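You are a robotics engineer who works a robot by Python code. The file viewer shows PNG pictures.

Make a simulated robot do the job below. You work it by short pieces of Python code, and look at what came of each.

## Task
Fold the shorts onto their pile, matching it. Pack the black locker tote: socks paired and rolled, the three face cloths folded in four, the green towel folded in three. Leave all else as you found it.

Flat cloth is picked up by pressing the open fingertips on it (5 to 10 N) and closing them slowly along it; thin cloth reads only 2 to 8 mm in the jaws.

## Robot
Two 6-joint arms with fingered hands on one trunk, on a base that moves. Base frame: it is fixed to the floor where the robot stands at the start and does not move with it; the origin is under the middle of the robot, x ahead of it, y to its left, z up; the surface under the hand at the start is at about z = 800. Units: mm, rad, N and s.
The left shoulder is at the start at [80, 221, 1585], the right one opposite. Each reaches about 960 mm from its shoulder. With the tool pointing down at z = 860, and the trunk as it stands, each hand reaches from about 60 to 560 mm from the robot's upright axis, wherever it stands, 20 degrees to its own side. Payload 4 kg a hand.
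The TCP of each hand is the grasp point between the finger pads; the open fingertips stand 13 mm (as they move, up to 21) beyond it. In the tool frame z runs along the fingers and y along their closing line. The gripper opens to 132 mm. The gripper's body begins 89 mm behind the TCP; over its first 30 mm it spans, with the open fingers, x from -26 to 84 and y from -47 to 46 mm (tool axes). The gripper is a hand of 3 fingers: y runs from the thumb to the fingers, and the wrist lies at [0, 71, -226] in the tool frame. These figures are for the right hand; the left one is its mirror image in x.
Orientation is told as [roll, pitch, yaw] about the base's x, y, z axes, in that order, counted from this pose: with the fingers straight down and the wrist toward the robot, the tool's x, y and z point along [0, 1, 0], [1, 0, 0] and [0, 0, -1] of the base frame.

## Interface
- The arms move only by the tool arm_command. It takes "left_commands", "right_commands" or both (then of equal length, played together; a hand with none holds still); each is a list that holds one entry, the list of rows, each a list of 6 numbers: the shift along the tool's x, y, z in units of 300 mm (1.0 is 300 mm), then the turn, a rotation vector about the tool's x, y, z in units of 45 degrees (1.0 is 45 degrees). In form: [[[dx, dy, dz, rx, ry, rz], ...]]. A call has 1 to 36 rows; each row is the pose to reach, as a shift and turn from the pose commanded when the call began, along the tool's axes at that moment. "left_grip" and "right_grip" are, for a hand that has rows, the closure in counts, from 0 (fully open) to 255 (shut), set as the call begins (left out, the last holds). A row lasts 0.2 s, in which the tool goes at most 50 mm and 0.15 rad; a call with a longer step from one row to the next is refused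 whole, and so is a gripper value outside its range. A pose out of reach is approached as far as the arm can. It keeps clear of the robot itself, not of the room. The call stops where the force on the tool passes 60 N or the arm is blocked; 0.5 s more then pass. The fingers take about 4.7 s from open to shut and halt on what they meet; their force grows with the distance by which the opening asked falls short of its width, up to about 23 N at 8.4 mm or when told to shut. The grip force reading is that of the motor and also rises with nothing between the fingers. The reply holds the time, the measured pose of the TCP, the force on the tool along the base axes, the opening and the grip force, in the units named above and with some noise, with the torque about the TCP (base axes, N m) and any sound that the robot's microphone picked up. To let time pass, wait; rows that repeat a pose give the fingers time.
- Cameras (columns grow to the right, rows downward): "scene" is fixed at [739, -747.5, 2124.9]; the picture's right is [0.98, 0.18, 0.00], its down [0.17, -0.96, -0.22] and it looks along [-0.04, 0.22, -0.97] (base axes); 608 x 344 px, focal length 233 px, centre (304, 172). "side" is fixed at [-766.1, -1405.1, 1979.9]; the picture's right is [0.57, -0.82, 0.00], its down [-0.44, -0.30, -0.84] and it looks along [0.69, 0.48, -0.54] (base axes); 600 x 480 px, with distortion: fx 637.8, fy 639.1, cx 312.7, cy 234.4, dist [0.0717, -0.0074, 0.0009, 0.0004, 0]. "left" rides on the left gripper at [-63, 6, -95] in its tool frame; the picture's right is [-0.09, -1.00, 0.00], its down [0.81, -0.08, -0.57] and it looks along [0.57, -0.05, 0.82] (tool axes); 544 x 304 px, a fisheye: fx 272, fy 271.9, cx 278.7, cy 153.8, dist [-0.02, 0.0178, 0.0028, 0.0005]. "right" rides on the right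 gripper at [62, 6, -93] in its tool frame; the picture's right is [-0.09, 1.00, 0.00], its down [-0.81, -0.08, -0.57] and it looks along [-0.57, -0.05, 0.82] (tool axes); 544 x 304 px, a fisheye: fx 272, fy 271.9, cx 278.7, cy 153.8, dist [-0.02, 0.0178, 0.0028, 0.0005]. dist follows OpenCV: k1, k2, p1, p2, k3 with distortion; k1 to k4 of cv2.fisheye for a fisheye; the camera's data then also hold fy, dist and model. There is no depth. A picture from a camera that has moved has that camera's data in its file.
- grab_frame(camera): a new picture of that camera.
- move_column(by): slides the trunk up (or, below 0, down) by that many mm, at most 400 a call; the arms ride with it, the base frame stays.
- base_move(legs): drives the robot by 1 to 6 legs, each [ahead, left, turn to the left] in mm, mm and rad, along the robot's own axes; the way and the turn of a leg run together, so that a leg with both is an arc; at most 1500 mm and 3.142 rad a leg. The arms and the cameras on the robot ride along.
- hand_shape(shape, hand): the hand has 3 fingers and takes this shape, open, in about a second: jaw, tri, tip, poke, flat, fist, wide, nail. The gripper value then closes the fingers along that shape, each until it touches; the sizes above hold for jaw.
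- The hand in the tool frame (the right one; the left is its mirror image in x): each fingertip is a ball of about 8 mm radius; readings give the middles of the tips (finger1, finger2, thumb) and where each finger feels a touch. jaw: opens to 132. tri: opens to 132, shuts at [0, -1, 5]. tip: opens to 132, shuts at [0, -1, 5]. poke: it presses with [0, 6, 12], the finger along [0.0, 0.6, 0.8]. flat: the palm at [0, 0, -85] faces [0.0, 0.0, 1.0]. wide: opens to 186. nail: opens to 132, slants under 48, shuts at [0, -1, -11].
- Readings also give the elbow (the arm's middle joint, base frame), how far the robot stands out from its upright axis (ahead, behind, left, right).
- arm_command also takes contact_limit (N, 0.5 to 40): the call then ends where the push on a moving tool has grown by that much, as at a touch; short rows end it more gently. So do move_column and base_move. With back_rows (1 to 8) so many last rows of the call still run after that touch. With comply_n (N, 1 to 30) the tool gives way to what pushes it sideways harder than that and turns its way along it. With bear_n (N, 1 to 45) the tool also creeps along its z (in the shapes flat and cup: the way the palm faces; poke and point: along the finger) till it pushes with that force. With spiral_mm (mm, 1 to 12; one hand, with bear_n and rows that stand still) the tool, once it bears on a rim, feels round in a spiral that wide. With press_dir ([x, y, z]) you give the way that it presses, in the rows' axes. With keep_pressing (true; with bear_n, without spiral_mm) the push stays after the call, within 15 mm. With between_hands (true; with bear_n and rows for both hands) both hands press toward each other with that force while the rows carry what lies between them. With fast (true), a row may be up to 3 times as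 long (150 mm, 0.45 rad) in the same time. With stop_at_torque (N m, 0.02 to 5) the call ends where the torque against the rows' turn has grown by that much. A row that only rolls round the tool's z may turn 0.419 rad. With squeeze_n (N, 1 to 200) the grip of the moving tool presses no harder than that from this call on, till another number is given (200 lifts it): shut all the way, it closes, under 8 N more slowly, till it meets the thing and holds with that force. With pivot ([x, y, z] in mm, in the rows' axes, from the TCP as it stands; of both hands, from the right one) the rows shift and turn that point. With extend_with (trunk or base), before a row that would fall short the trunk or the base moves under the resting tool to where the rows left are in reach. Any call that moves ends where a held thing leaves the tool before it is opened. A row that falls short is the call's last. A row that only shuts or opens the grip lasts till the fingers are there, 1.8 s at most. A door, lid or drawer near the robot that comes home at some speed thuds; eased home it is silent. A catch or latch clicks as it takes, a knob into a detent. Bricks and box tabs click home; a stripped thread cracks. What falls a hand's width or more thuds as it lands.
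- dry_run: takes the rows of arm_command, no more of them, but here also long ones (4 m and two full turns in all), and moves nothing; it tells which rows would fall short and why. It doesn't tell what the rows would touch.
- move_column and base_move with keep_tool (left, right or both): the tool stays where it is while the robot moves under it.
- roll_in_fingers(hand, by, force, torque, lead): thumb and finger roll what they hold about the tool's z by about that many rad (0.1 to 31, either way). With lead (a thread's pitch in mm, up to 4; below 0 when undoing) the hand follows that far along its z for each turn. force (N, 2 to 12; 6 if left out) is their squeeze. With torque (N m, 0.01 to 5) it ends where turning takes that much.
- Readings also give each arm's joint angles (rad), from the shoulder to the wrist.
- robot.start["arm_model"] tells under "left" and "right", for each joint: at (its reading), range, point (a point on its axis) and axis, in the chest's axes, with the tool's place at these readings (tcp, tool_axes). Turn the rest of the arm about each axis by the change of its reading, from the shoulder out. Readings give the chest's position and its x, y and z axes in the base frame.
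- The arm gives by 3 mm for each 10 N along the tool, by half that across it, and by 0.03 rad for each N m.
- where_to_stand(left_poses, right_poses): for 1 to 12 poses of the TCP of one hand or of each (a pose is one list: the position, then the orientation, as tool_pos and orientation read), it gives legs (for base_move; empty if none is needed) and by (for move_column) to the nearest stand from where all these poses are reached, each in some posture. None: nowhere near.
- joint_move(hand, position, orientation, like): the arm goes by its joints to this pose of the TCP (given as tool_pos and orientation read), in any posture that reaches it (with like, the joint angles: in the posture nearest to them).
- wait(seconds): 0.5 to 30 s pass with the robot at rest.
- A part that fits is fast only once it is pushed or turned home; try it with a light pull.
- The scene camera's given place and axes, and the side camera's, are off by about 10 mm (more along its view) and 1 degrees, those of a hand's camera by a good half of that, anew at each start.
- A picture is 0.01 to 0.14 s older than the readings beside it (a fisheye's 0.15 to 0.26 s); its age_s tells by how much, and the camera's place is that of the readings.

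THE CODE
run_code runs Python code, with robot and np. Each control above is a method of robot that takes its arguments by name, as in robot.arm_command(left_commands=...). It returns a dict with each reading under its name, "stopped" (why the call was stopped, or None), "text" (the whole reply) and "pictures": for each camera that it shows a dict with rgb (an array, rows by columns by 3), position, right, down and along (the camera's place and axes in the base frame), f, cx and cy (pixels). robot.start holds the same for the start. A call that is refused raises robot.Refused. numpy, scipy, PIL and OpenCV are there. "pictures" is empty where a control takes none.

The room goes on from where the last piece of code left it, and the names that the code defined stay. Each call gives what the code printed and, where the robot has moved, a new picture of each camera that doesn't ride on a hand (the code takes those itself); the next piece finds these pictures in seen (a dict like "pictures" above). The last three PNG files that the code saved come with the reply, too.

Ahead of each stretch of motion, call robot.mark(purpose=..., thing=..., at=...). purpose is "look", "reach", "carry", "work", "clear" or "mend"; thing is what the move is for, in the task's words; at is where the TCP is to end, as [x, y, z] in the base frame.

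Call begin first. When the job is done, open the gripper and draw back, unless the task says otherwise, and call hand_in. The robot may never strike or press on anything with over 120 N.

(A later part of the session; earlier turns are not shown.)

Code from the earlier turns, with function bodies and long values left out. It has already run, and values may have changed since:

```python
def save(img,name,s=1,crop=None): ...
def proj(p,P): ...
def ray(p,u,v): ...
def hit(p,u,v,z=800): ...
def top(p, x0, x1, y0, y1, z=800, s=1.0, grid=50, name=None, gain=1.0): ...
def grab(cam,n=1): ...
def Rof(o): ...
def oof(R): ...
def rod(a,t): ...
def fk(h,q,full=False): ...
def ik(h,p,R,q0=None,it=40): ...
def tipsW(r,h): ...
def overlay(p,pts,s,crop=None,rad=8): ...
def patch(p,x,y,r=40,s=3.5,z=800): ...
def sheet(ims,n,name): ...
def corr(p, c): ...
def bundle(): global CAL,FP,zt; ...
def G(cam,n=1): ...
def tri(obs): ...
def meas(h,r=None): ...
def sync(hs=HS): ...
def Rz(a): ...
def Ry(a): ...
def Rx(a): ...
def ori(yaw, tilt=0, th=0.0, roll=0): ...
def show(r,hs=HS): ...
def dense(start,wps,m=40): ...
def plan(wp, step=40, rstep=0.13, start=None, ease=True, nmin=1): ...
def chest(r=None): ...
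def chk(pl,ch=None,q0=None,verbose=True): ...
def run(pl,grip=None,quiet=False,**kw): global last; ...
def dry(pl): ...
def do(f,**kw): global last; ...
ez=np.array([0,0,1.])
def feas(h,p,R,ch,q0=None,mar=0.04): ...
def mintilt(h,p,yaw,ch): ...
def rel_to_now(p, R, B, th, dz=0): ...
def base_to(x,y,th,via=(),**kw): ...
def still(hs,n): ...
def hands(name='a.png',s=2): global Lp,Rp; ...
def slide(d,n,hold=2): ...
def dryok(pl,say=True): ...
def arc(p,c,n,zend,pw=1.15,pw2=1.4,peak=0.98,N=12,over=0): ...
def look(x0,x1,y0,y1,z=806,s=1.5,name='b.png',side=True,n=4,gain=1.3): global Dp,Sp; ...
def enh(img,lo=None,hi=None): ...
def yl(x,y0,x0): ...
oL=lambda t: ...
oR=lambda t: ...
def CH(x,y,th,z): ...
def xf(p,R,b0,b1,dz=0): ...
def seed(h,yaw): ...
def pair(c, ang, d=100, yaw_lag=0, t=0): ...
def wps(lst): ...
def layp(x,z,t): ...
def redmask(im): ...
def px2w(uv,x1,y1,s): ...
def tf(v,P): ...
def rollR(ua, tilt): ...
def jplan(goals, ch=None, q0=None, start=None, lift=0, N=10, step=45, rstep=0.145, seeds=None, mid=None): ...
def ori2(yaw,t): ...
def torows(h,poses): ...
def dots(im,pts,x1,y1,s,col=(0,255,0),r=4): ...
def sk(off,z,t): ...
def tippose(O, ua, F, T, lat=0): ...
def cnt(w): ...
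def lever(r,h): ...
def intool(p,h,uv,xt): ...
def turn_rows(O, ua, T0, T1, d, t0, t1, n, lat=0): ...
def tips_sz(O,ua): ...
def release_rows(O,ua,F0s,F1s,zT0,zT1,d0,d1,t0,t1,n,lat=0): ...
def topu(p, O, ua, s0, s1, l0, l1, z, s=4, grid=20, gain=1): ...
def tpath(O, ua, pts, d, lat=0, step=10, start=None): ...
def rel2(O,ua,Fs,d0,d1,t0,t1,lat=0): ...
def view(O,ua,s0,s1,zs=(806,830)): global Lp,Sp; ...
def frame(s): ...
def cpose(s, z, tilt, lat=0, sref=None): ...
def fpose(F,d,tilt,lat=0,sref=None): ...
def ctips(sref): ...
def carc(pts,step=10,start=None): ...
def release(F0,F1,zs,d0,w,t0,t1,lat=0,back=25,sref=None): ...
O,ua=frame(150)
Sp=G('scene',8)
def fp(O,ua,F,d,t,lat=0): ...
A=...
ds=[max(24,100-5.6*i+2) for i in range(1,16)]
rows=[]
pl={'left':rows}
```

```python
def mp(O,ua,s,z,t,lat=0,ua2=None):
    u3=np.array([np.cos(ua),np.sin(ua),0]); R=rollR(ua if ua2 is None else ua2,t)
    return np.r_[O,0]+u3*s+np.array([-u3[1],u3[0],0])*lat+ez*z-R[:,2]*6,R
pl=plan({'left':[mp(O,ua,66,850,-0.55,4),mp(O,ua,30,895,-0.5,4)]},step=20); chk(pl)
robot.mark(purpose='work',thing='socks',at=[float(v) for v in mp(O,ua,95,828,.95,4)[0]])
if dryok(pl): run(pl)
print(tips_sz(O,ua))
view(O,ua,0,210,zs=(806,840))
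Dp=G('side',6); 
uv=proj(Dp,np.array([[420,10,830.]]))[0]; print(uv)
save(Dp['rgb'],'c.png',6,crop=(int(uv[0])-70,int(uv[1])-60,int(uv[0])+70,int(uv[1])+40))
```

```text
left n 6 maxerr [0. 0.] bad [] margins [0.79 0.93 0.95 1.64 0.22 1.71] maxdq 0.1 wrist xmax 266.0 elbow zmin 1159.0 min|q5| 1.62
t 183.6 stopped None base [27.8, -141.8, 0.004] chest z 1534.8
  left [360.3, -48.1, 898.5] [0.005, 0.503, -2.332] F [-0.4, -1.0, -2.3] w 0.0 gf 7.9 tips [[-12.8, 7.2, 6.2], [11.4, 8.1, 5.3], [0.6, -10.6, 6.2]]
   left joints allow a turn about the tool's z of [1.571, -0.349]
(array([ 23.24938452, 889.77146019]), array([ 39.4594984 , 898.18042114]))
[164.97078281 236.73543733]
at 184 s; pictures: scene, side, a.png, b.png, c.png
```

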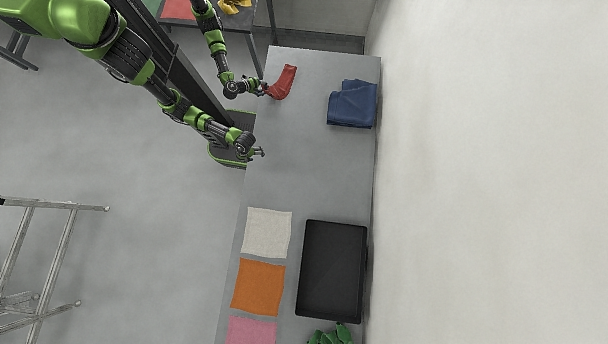

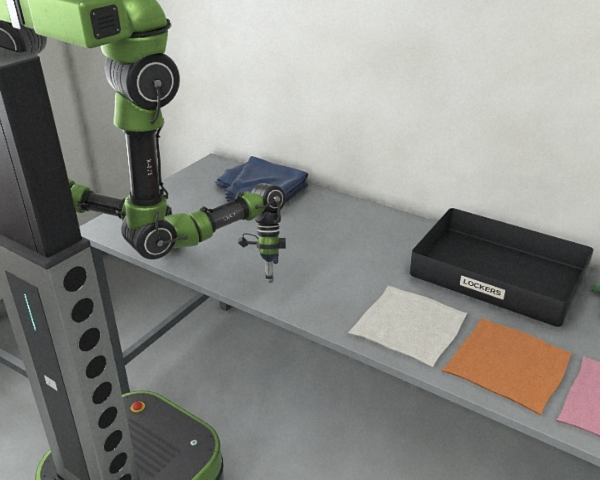

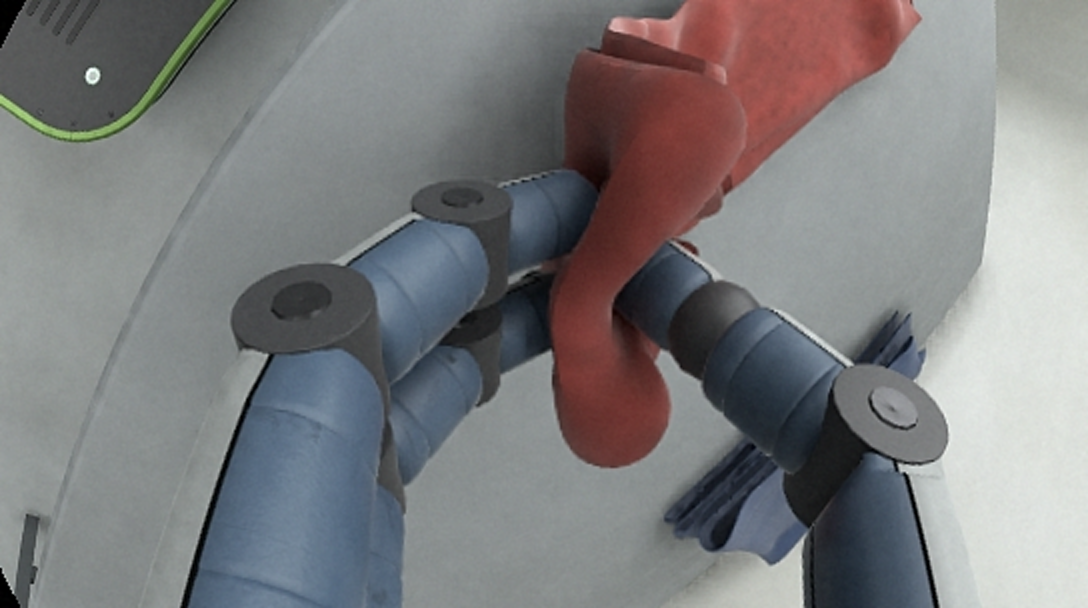

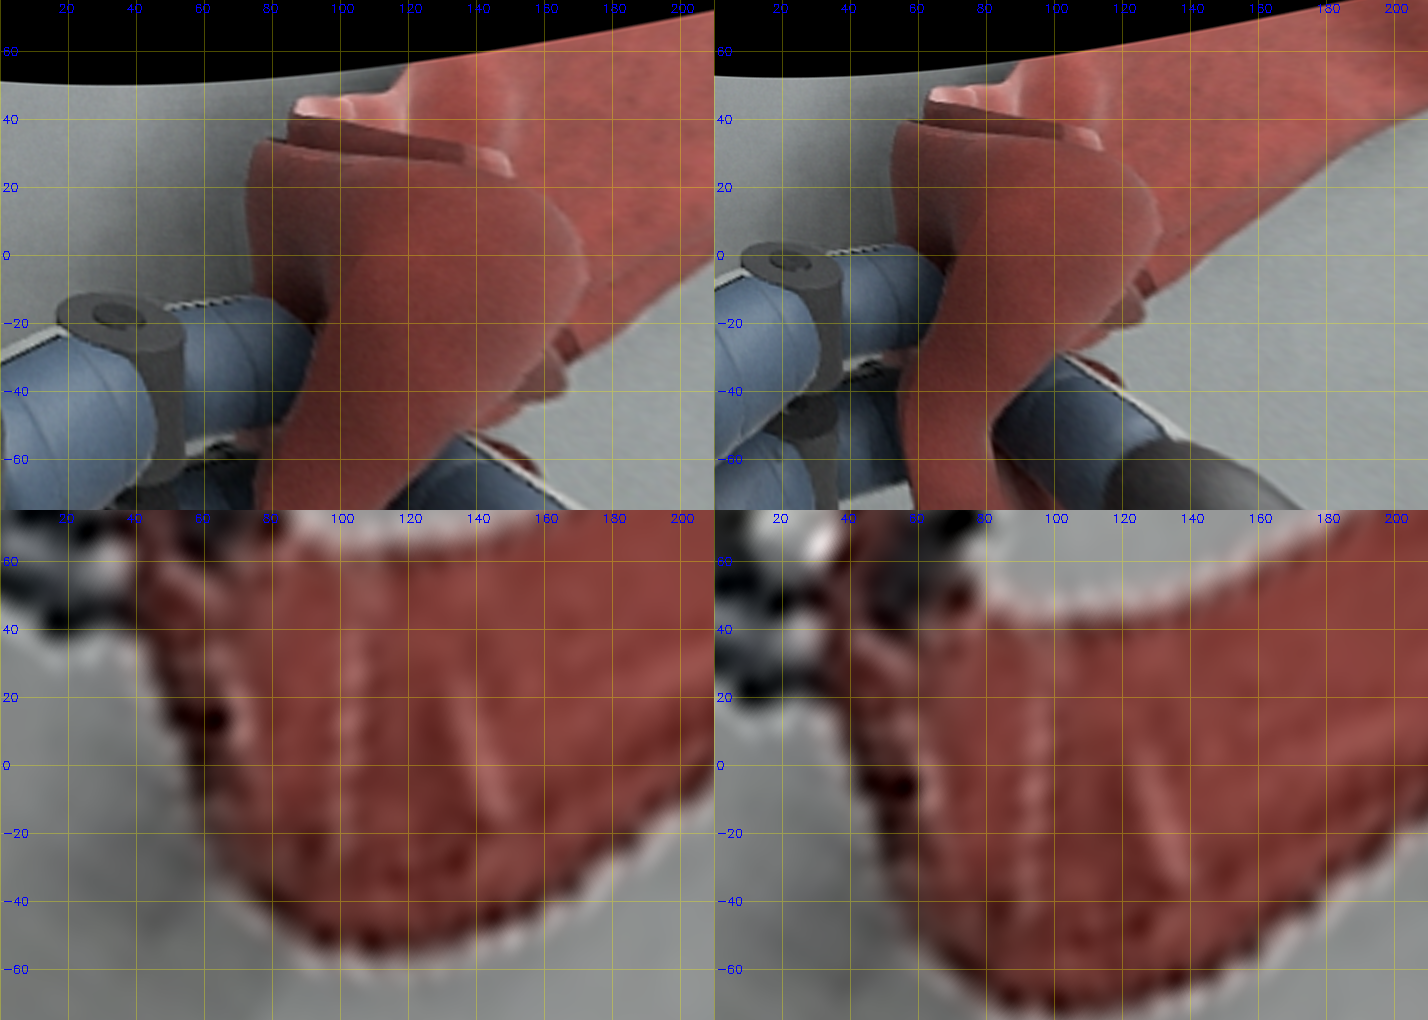

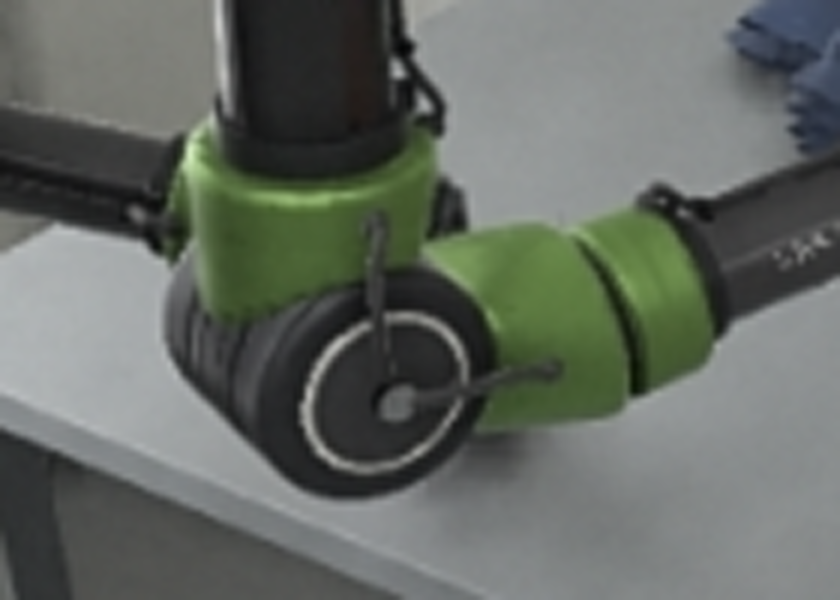

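```python
pts=[(20,870,-0.45,4,0),(22,851,-0.25,4,0),(45,846,0.15,4,.03),(75,841,0.58,5,.07),(95,831,0.9,5,.1),(103,825,0.95,5,.1)]
pl=plan({'left':[mp(O,ua,s,z,t,l,ua+y) for s,z,t,l,y in pts]},step=14,rstep=0.135); chk(pl)
if dryok(pl): run(pl)
print(tips_sz(O,ua))
view(O,ua,0,210,zs=(806,826))
```

```text
left n 14 maxerr [0.02 0.  ] bad [] margins [0.78 0.89 0.86 1.74 0.23 0.61] maxdq 0.15 wrist xmax 505.0 elbow zmin 1158.0 min|q5| 1.34
t 187.0 stopped None base [27.8, -141.8, 0.004] chest z 1534.8
  left [414.8, 10.8, 827.3] [0.005, -0.951, -2.239] F [-2.5, 0.6, 3.3] w 0.0 gf 8.1 tips [[-11.5, 8.3, 7.2], [11.8, 8.9, 6.7], [0.1, -8.5, 4.6]]
   left joints allow a turn about the tool's z of [0.524, -1.047]
(array([ 96.82976625, 830.26381622]), array([108.61196266, 817.70935203]))
at 187 s; pictures: scene, side, a.png, b.png
```

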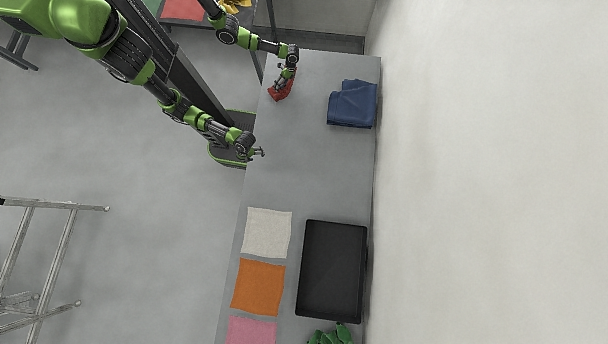

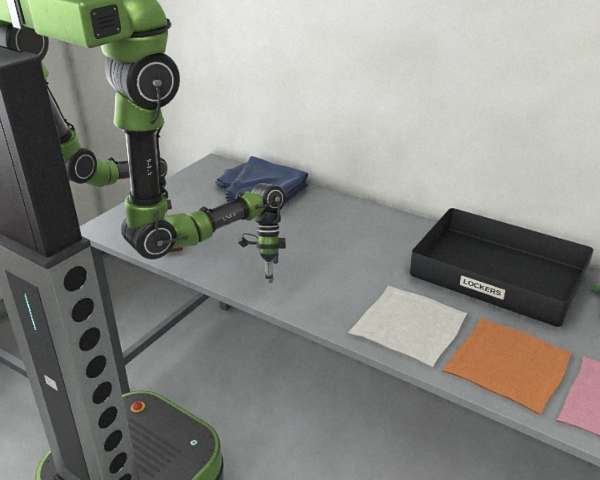

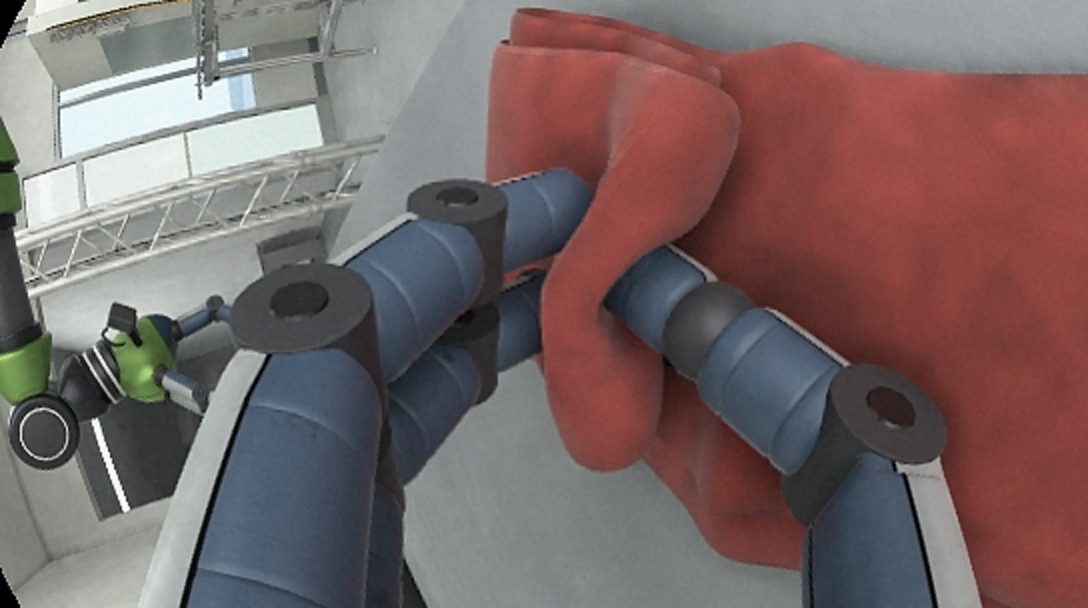

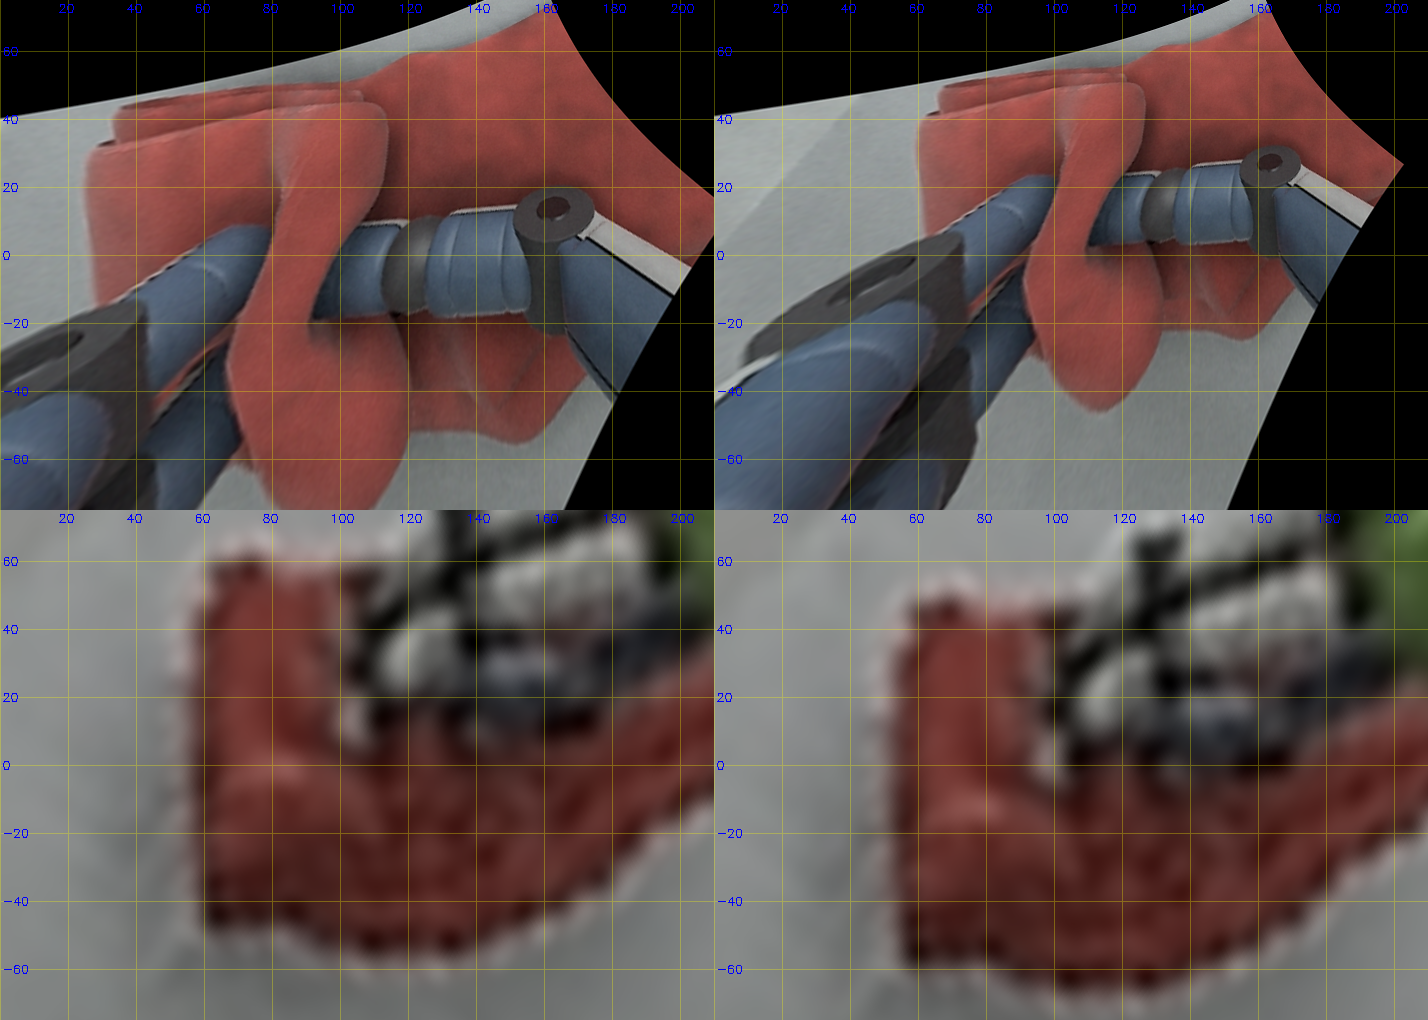

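```python
ua1=ua+0.1; c0=mp(O,ua,100,820,0,5)[0]; O1=c0[:2]-100*np.array([np.cos(ua1),np.sin(ua1)])
print(tips_sz(O1,ua1))
rows=[]
for i in range(1,10):
    t=max(-0.05,0.95-0.135*i); dd=min(62,17+5.6*(i-0.5))
    Tz=818.5 if t>0.05 else 818.5-dd*np.sin(t); Fz=Tz+dd*np.sin(t)
    Fs=np.interp(i,[0,3,7],[96,94,92])
    rows.append(fp(O1,ua1,(Fs,Fz if t>0.05 else 818.0),dd,t,0))
pl={'left':rows}; chk(pl)
if dryok(pl): run(pl,grip={'left':cnt(44)})
print(tips_sz(O1,ua1))
view(O1,ua1,20,230,zs=(806,826))
```

```text
(array([ 96.97473572, 830.26381622]), array([108.82035197, 817.70935203]))
left n 9 maxerr [0.02 0.  ] bad [] margins [1.43 0.97 1.01 2.09 0.63 0.69] maxdq 0.16 wrist xmax 486.0 elbow zmin 1158.0 min|q5| 1.23
t 189.4 stopped None base [27.8, -141.8, 0.004] chest z 1534.8
  left [423.9, 22.6, 822.3] [0.003, 0.049, -2.236] F [-0.9, -0.3, -0.1] w 36.0 gf 2.3 tips [[-11.9, 19.6, 4.5], [12.6, 22.0, 3.3], [0.5, -27.0, 3.4]]
   left joints allow a turn about the tool's z of [1.047, -1.745]
(array([101.94419591, 817.38695508]), array([149.66247031, 820.22806501]))
at 189 s; pictures: scene, side, a.png, b.png
```

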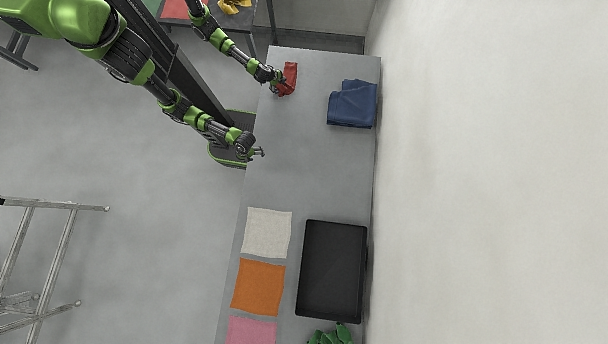

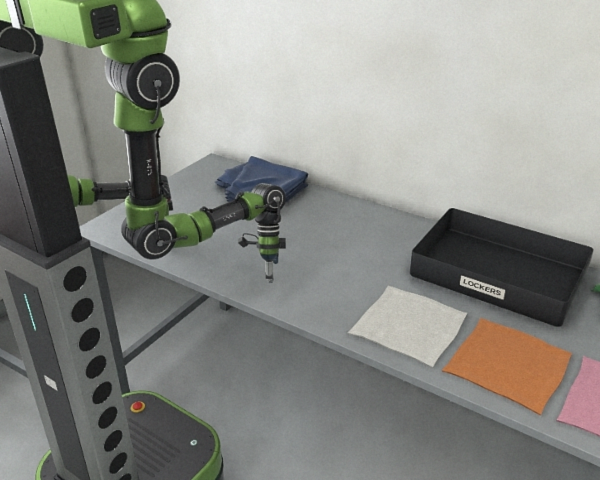

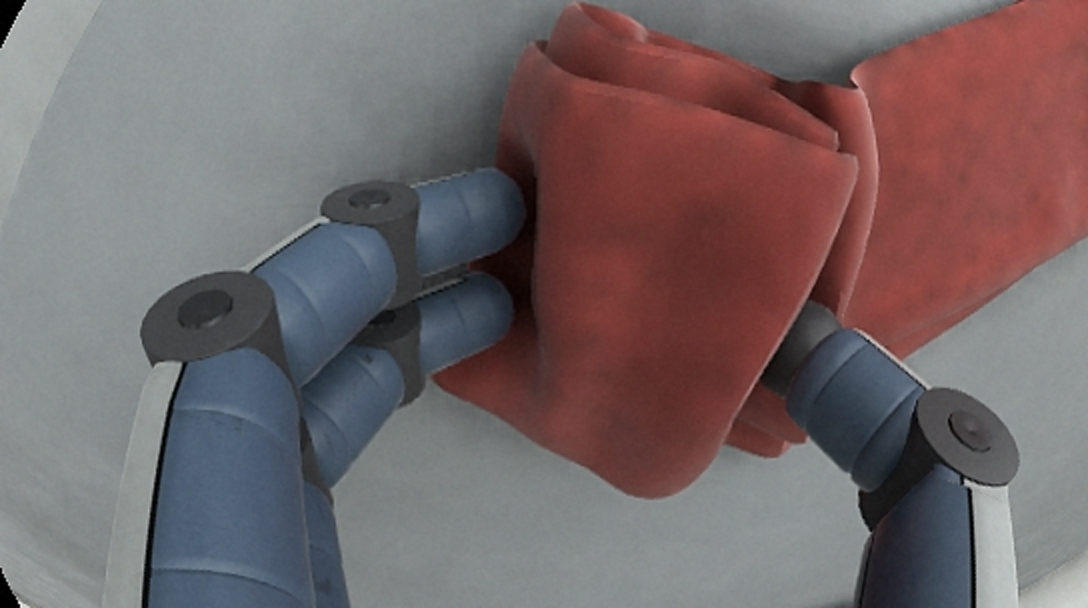

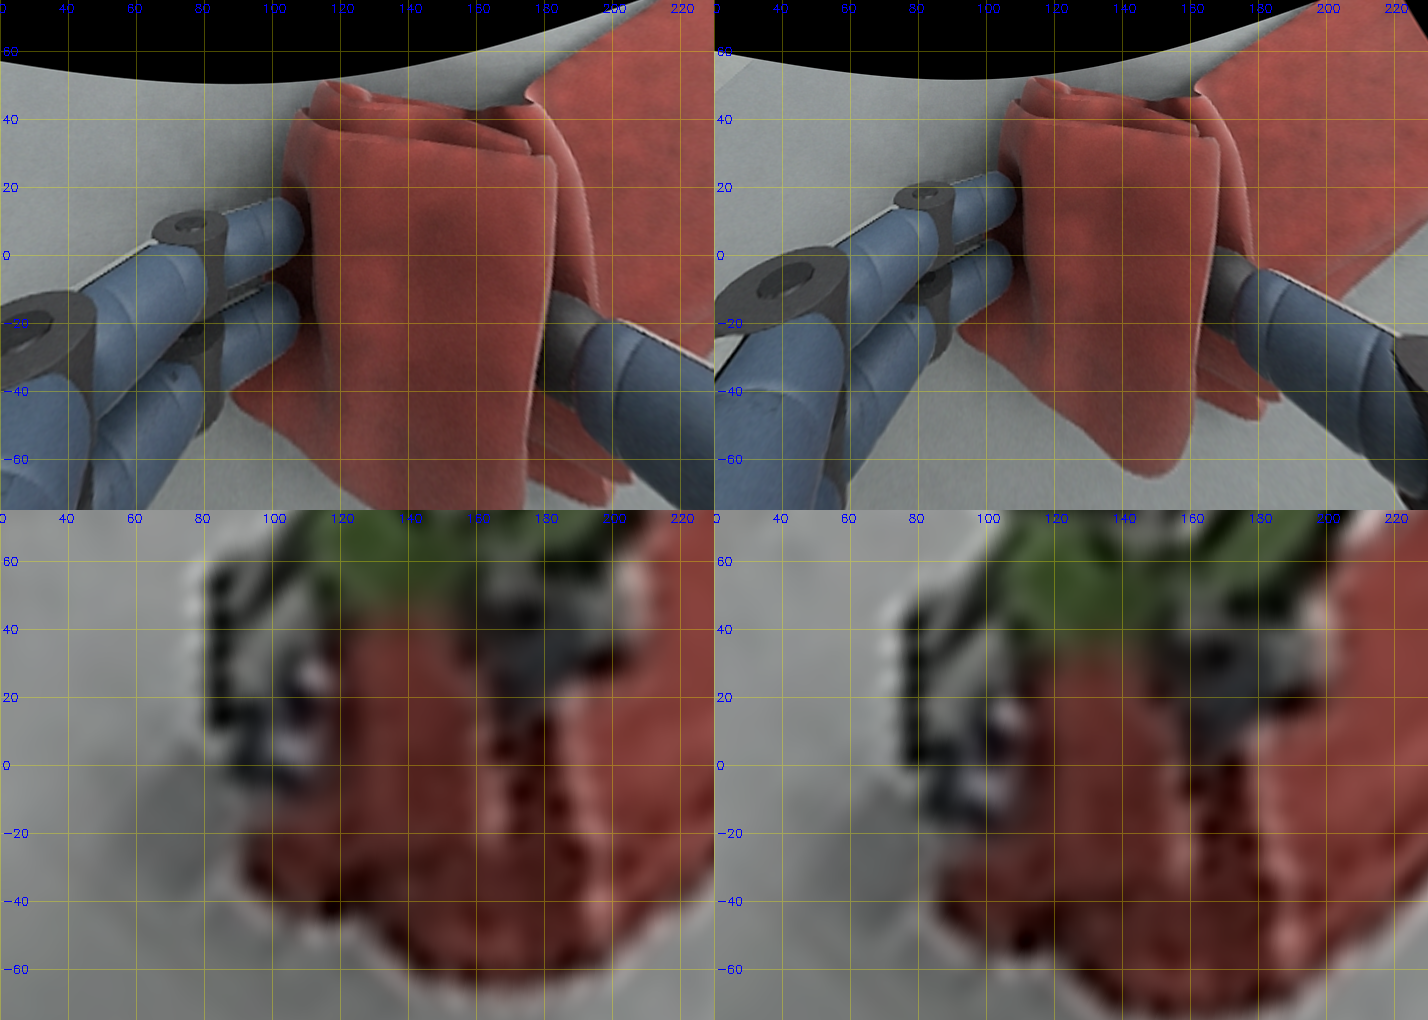

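```python
view(O1,ua1,20,230,zs=(815,835))
Sp=G('scene',8)
top(Sp,290,600,-110,300,z=808,s=3,name='c.png',gain=1.3);
r=robot.grab_frame(camera='left'); print([k for k in r]); print(r['text'][:600])
```

```text
['stopped', 'text', 'taken', 'pictures']
taken
at 189 s; pictures: a.png, b.png, c.png
```

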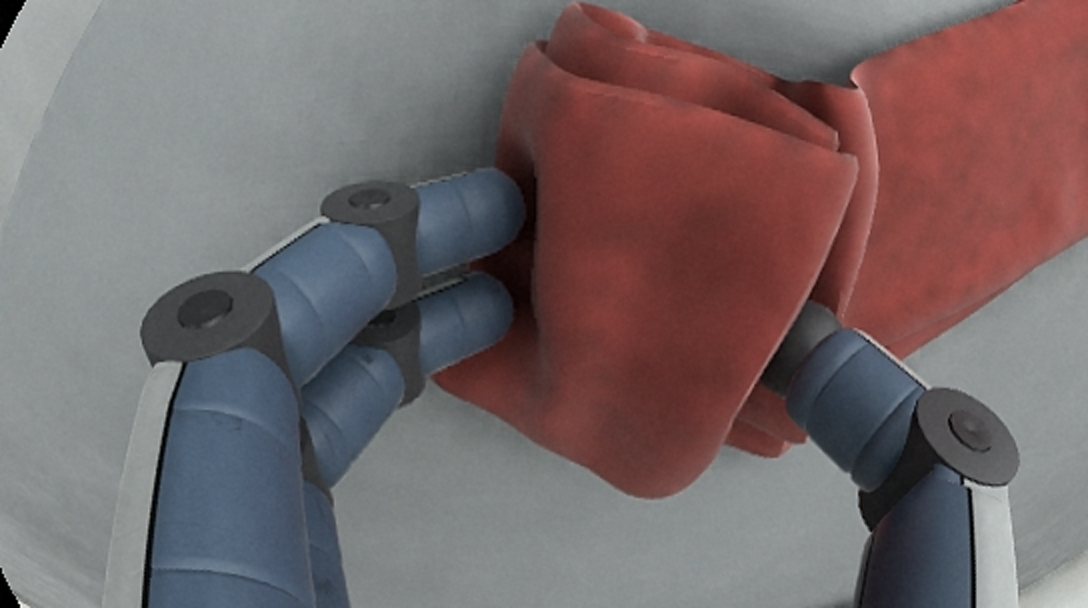

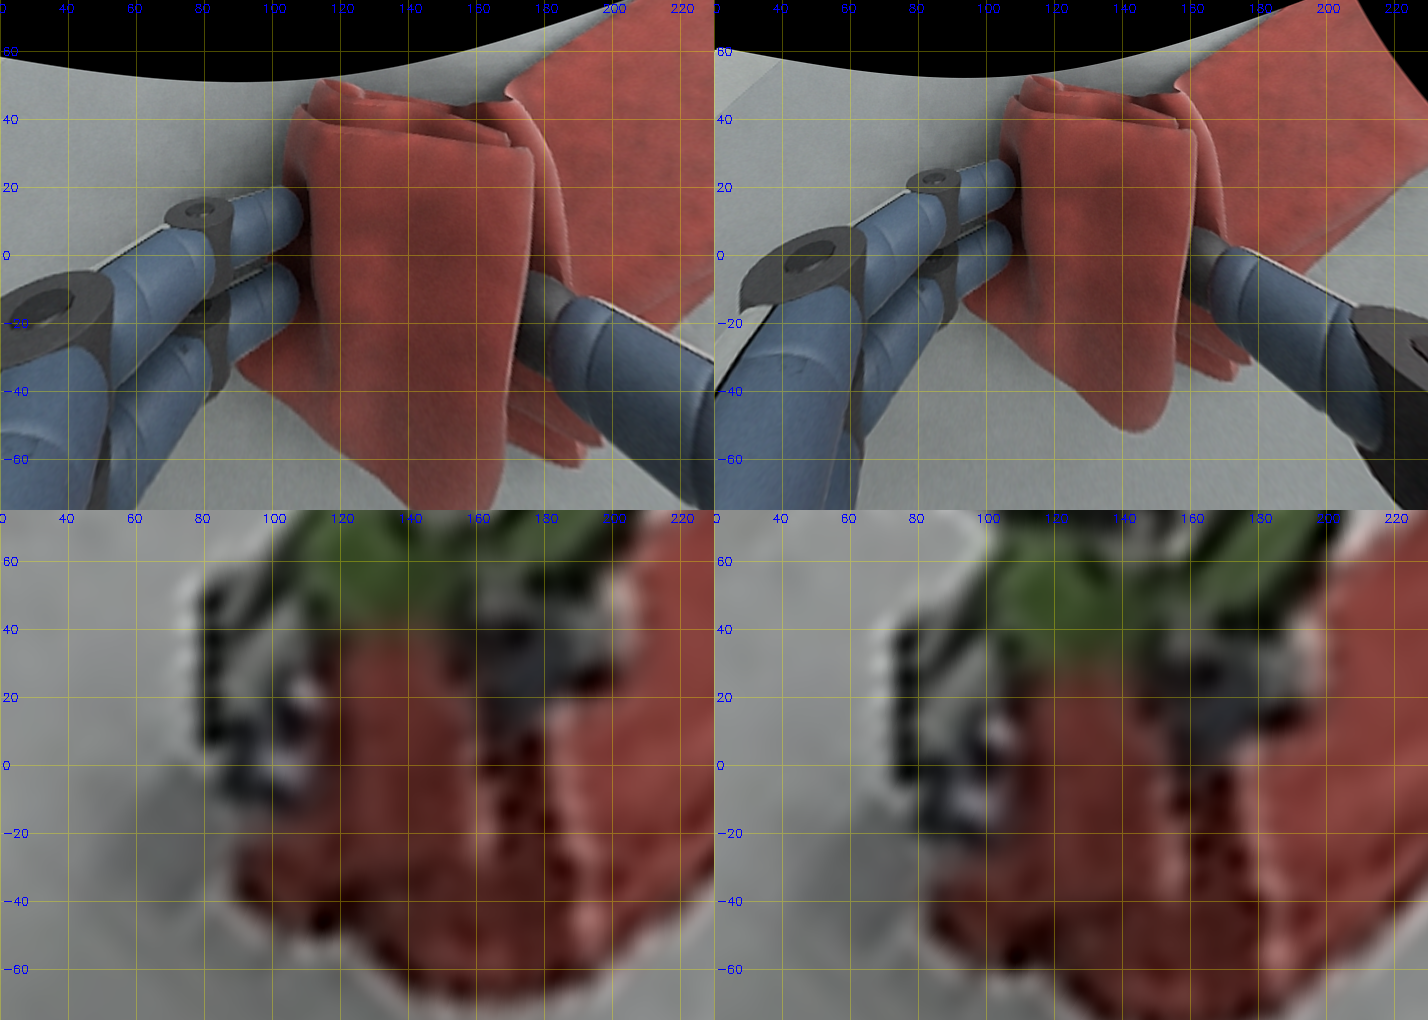

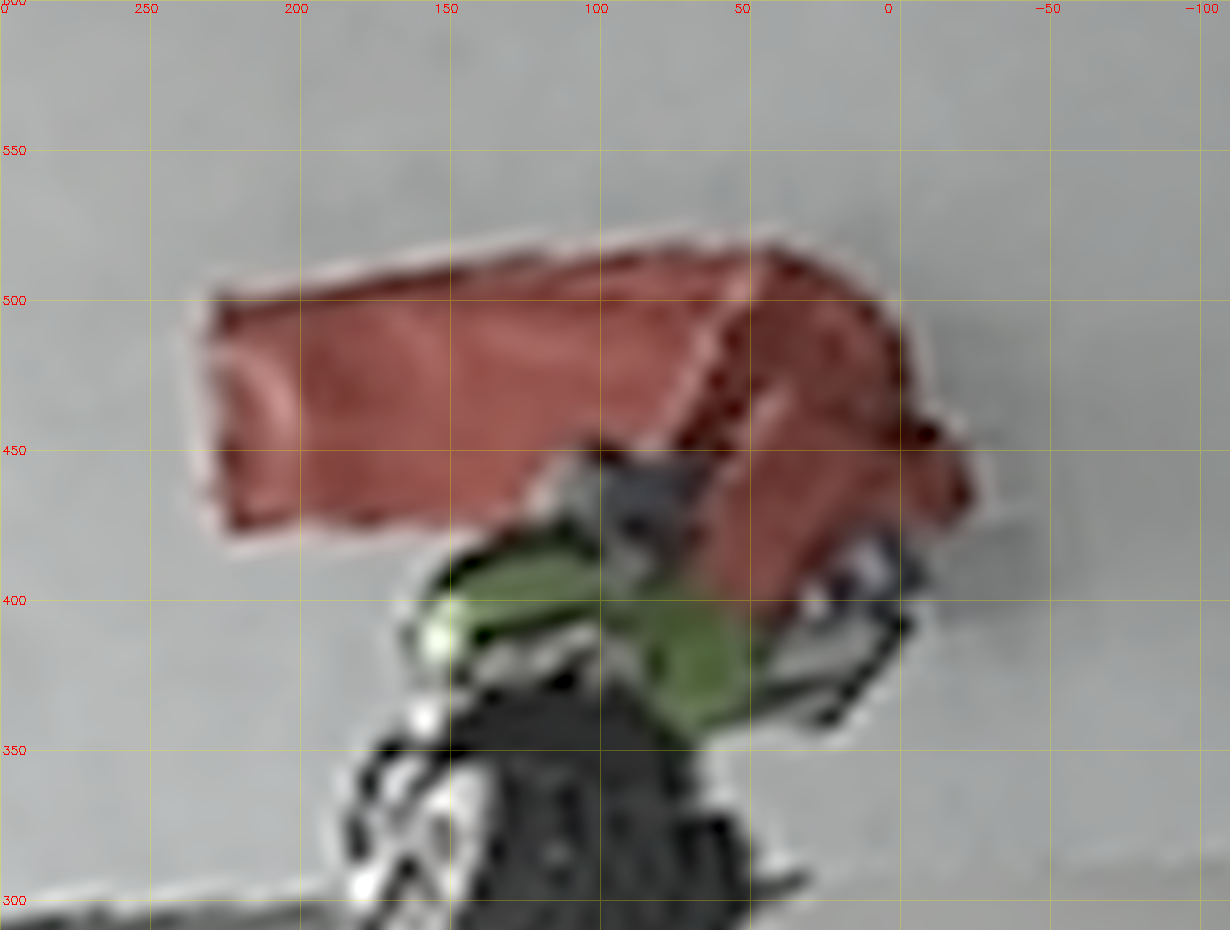

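```python
A=[((101,817),52,821),((100,816),57,822),((99,815),63,823),((98,814),68,825),((98,813),74,829),((97,812),79,836),((97,811.5),85,845),((97,811.5),89,854),((97,811.5),89,858)]
pl={'left':[fp(O1,ua1,F,dd,-np.arcsin((Tz-F[1])/dd),0) for F,dd,Tz in A]}; chk(pl)
if dryok(pl): run(pl,grip={'left':cnt(71)},squeeze_n=200)
print(tips_sz(O1,ua1))
view(O1,ua1,40,250,zs=(808,830))
```

```text
left n 9 maxerr [0.01 0.  ] bad [] margins [1.14 0.97 1.05 1.61 0.51 1.43] maxdq 0.09 wrist xmax 374.0 elbow zmin 1159.0 min|q5| 1.24
t 191.7 stopped None base [27.8, -141.8, 0.004] chest z 1534.8
  left [429.9, 30.6, 837.1] [0.002, 0.546, -2.236] F [-0.5, -1.1, -2.4] w 70.9 gf 0.1 tips [[-11.5, 42.3, 5.1], [12.0, 44.2, 4.8], [0.1, -45.0, 2.9]]
   left joints allow a turn about the tool's z of [1.396, -4.538]
(array([ 98.13379119, 810.41156851]), array([172.48835305, 857.98909452]))
at 192 s; pictures: scene, side, a.png, b.png
```

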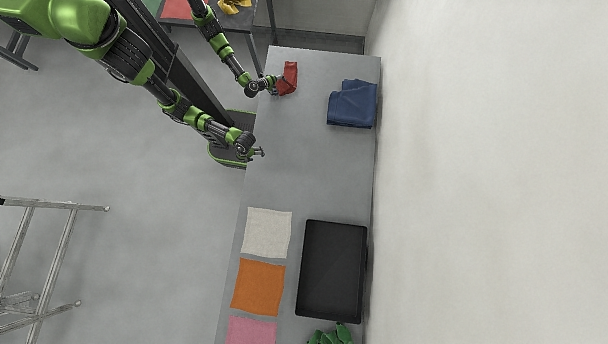

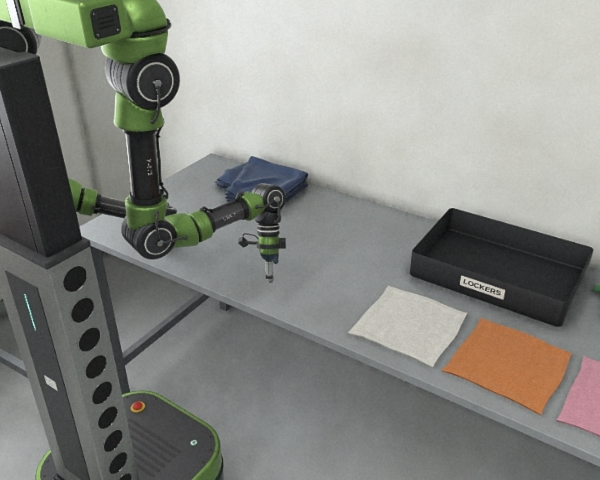

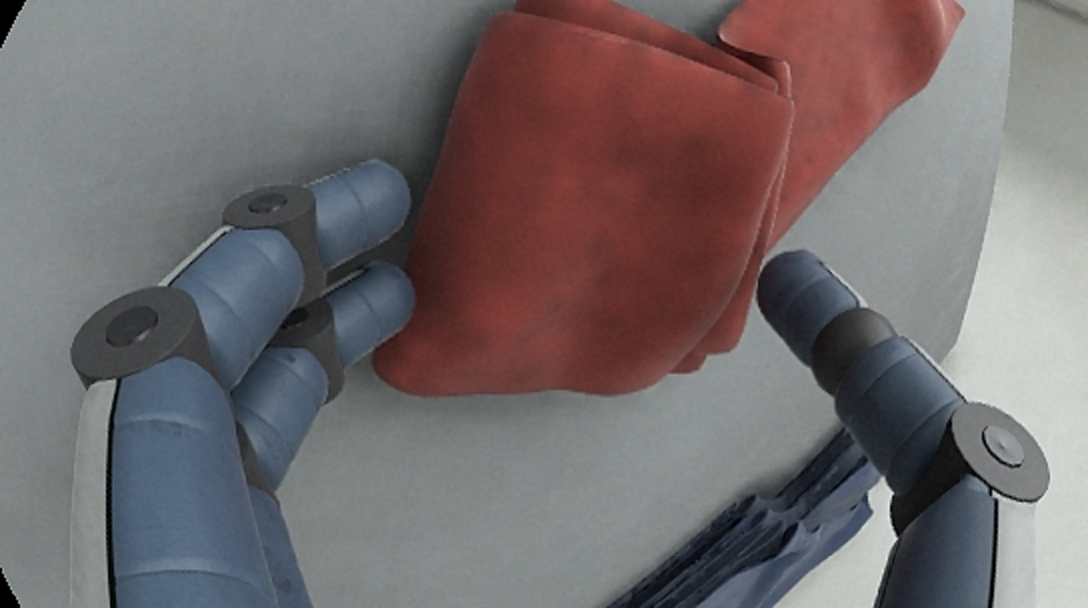

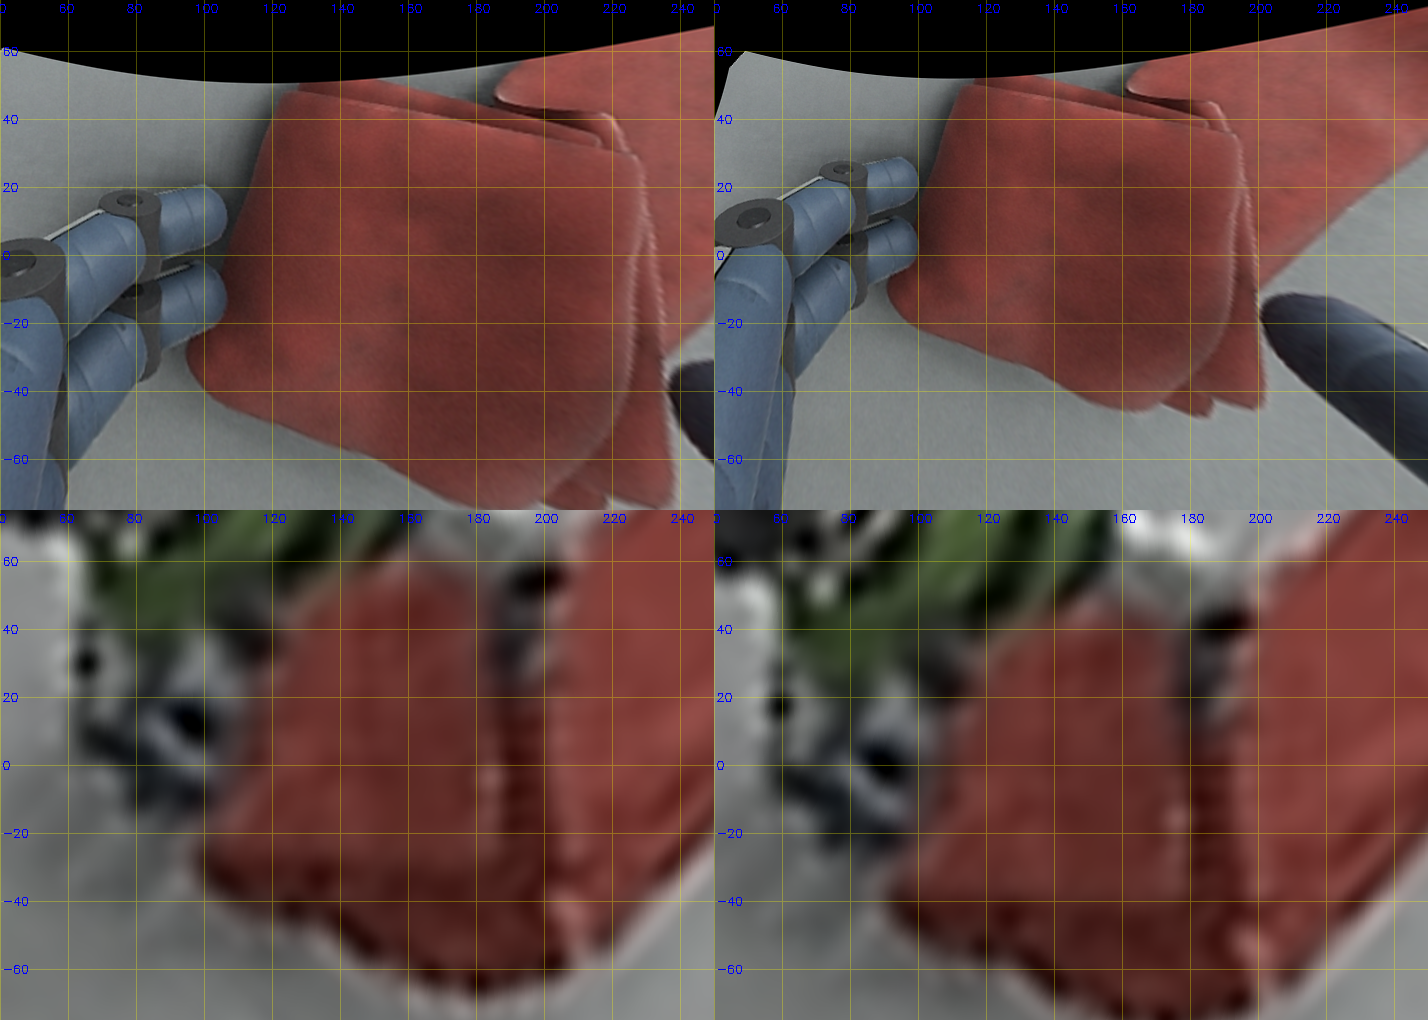

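```python
u1=np.array([np.cos(ua1),np.sin(ua1)]); v1=np.array([-u1[1],u1[0]])
O2=O1+108*u1+8*v1; ua2=0.68
print(O2,tips_sz(O2,ua2))
TF=[((56,858),(-13,811)),((48,857),(-15,811)),((39,856),(-18,811)),((31,853),(-21,811)),((26,848),(-24,811)),((24,840),(-24,811)),((24,833),(-21,811)),((24,828),(-18,811)),((24,826),(-12,811)),((24,825),(-7,811)),((24,825),(0,811)),((24,824),(4,811)),((24,824),(5,811)),((24,824),(5,811))]
rows=[]
for i,(T,F) in enumerate(TF):
    k=min(1,(i+1)/4); uu_=ua1+(ua2-ua1)*k
    rows.append(tippose(O2,uu_,np.array(F,float),np.array(T,float),-8*(1-k)))
pl={'left':rows}; chk(pl)
robot.mark(purpose='reach',thing='socks',at=[float(v) for v in rows[-1][0]])
if dryok(pl): run(pl,grip={'left':255},squeeze_n=10)
print(tips_sz(O2,ua2))
view(O2,ua2,-50,160,zs=(808,830))
```

```text
[410.13487079  14.94451551] (array([ -8.24923253, 810.41156851]), array([ 64.18711695, 857.98909452]))
left n 14 maxerr [0.02 0.  ] bad [] margins [0.98 0.89 1.09 1.46 0.5  1.68] maxdq 0.1 wrist xmax 305.0 elbow zmin 1159.0 min|q5| 1.24
t 195.1 stopped None base [27.8, -141.8, 0.004] chest z 1534.8
  left [417.8, 23.3, 819.8] [0.007, 0.6, -2.457] F [-1.0, -1.2, -1.3] w 0.0 gf 10.0 tips [[-11.9, 5.1, 6.1], [12.3, 5.7, 7.2], [0.2, -9.5, 4.6]]
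   left joints allow a turn about the tool's z of [1.222, -4.538]
(array([ 10.51238306, 811.26373873]), array([ 21.65221162, 821.36880814]))
at 195 s; pictures: scene, side, a.png, b.png
```

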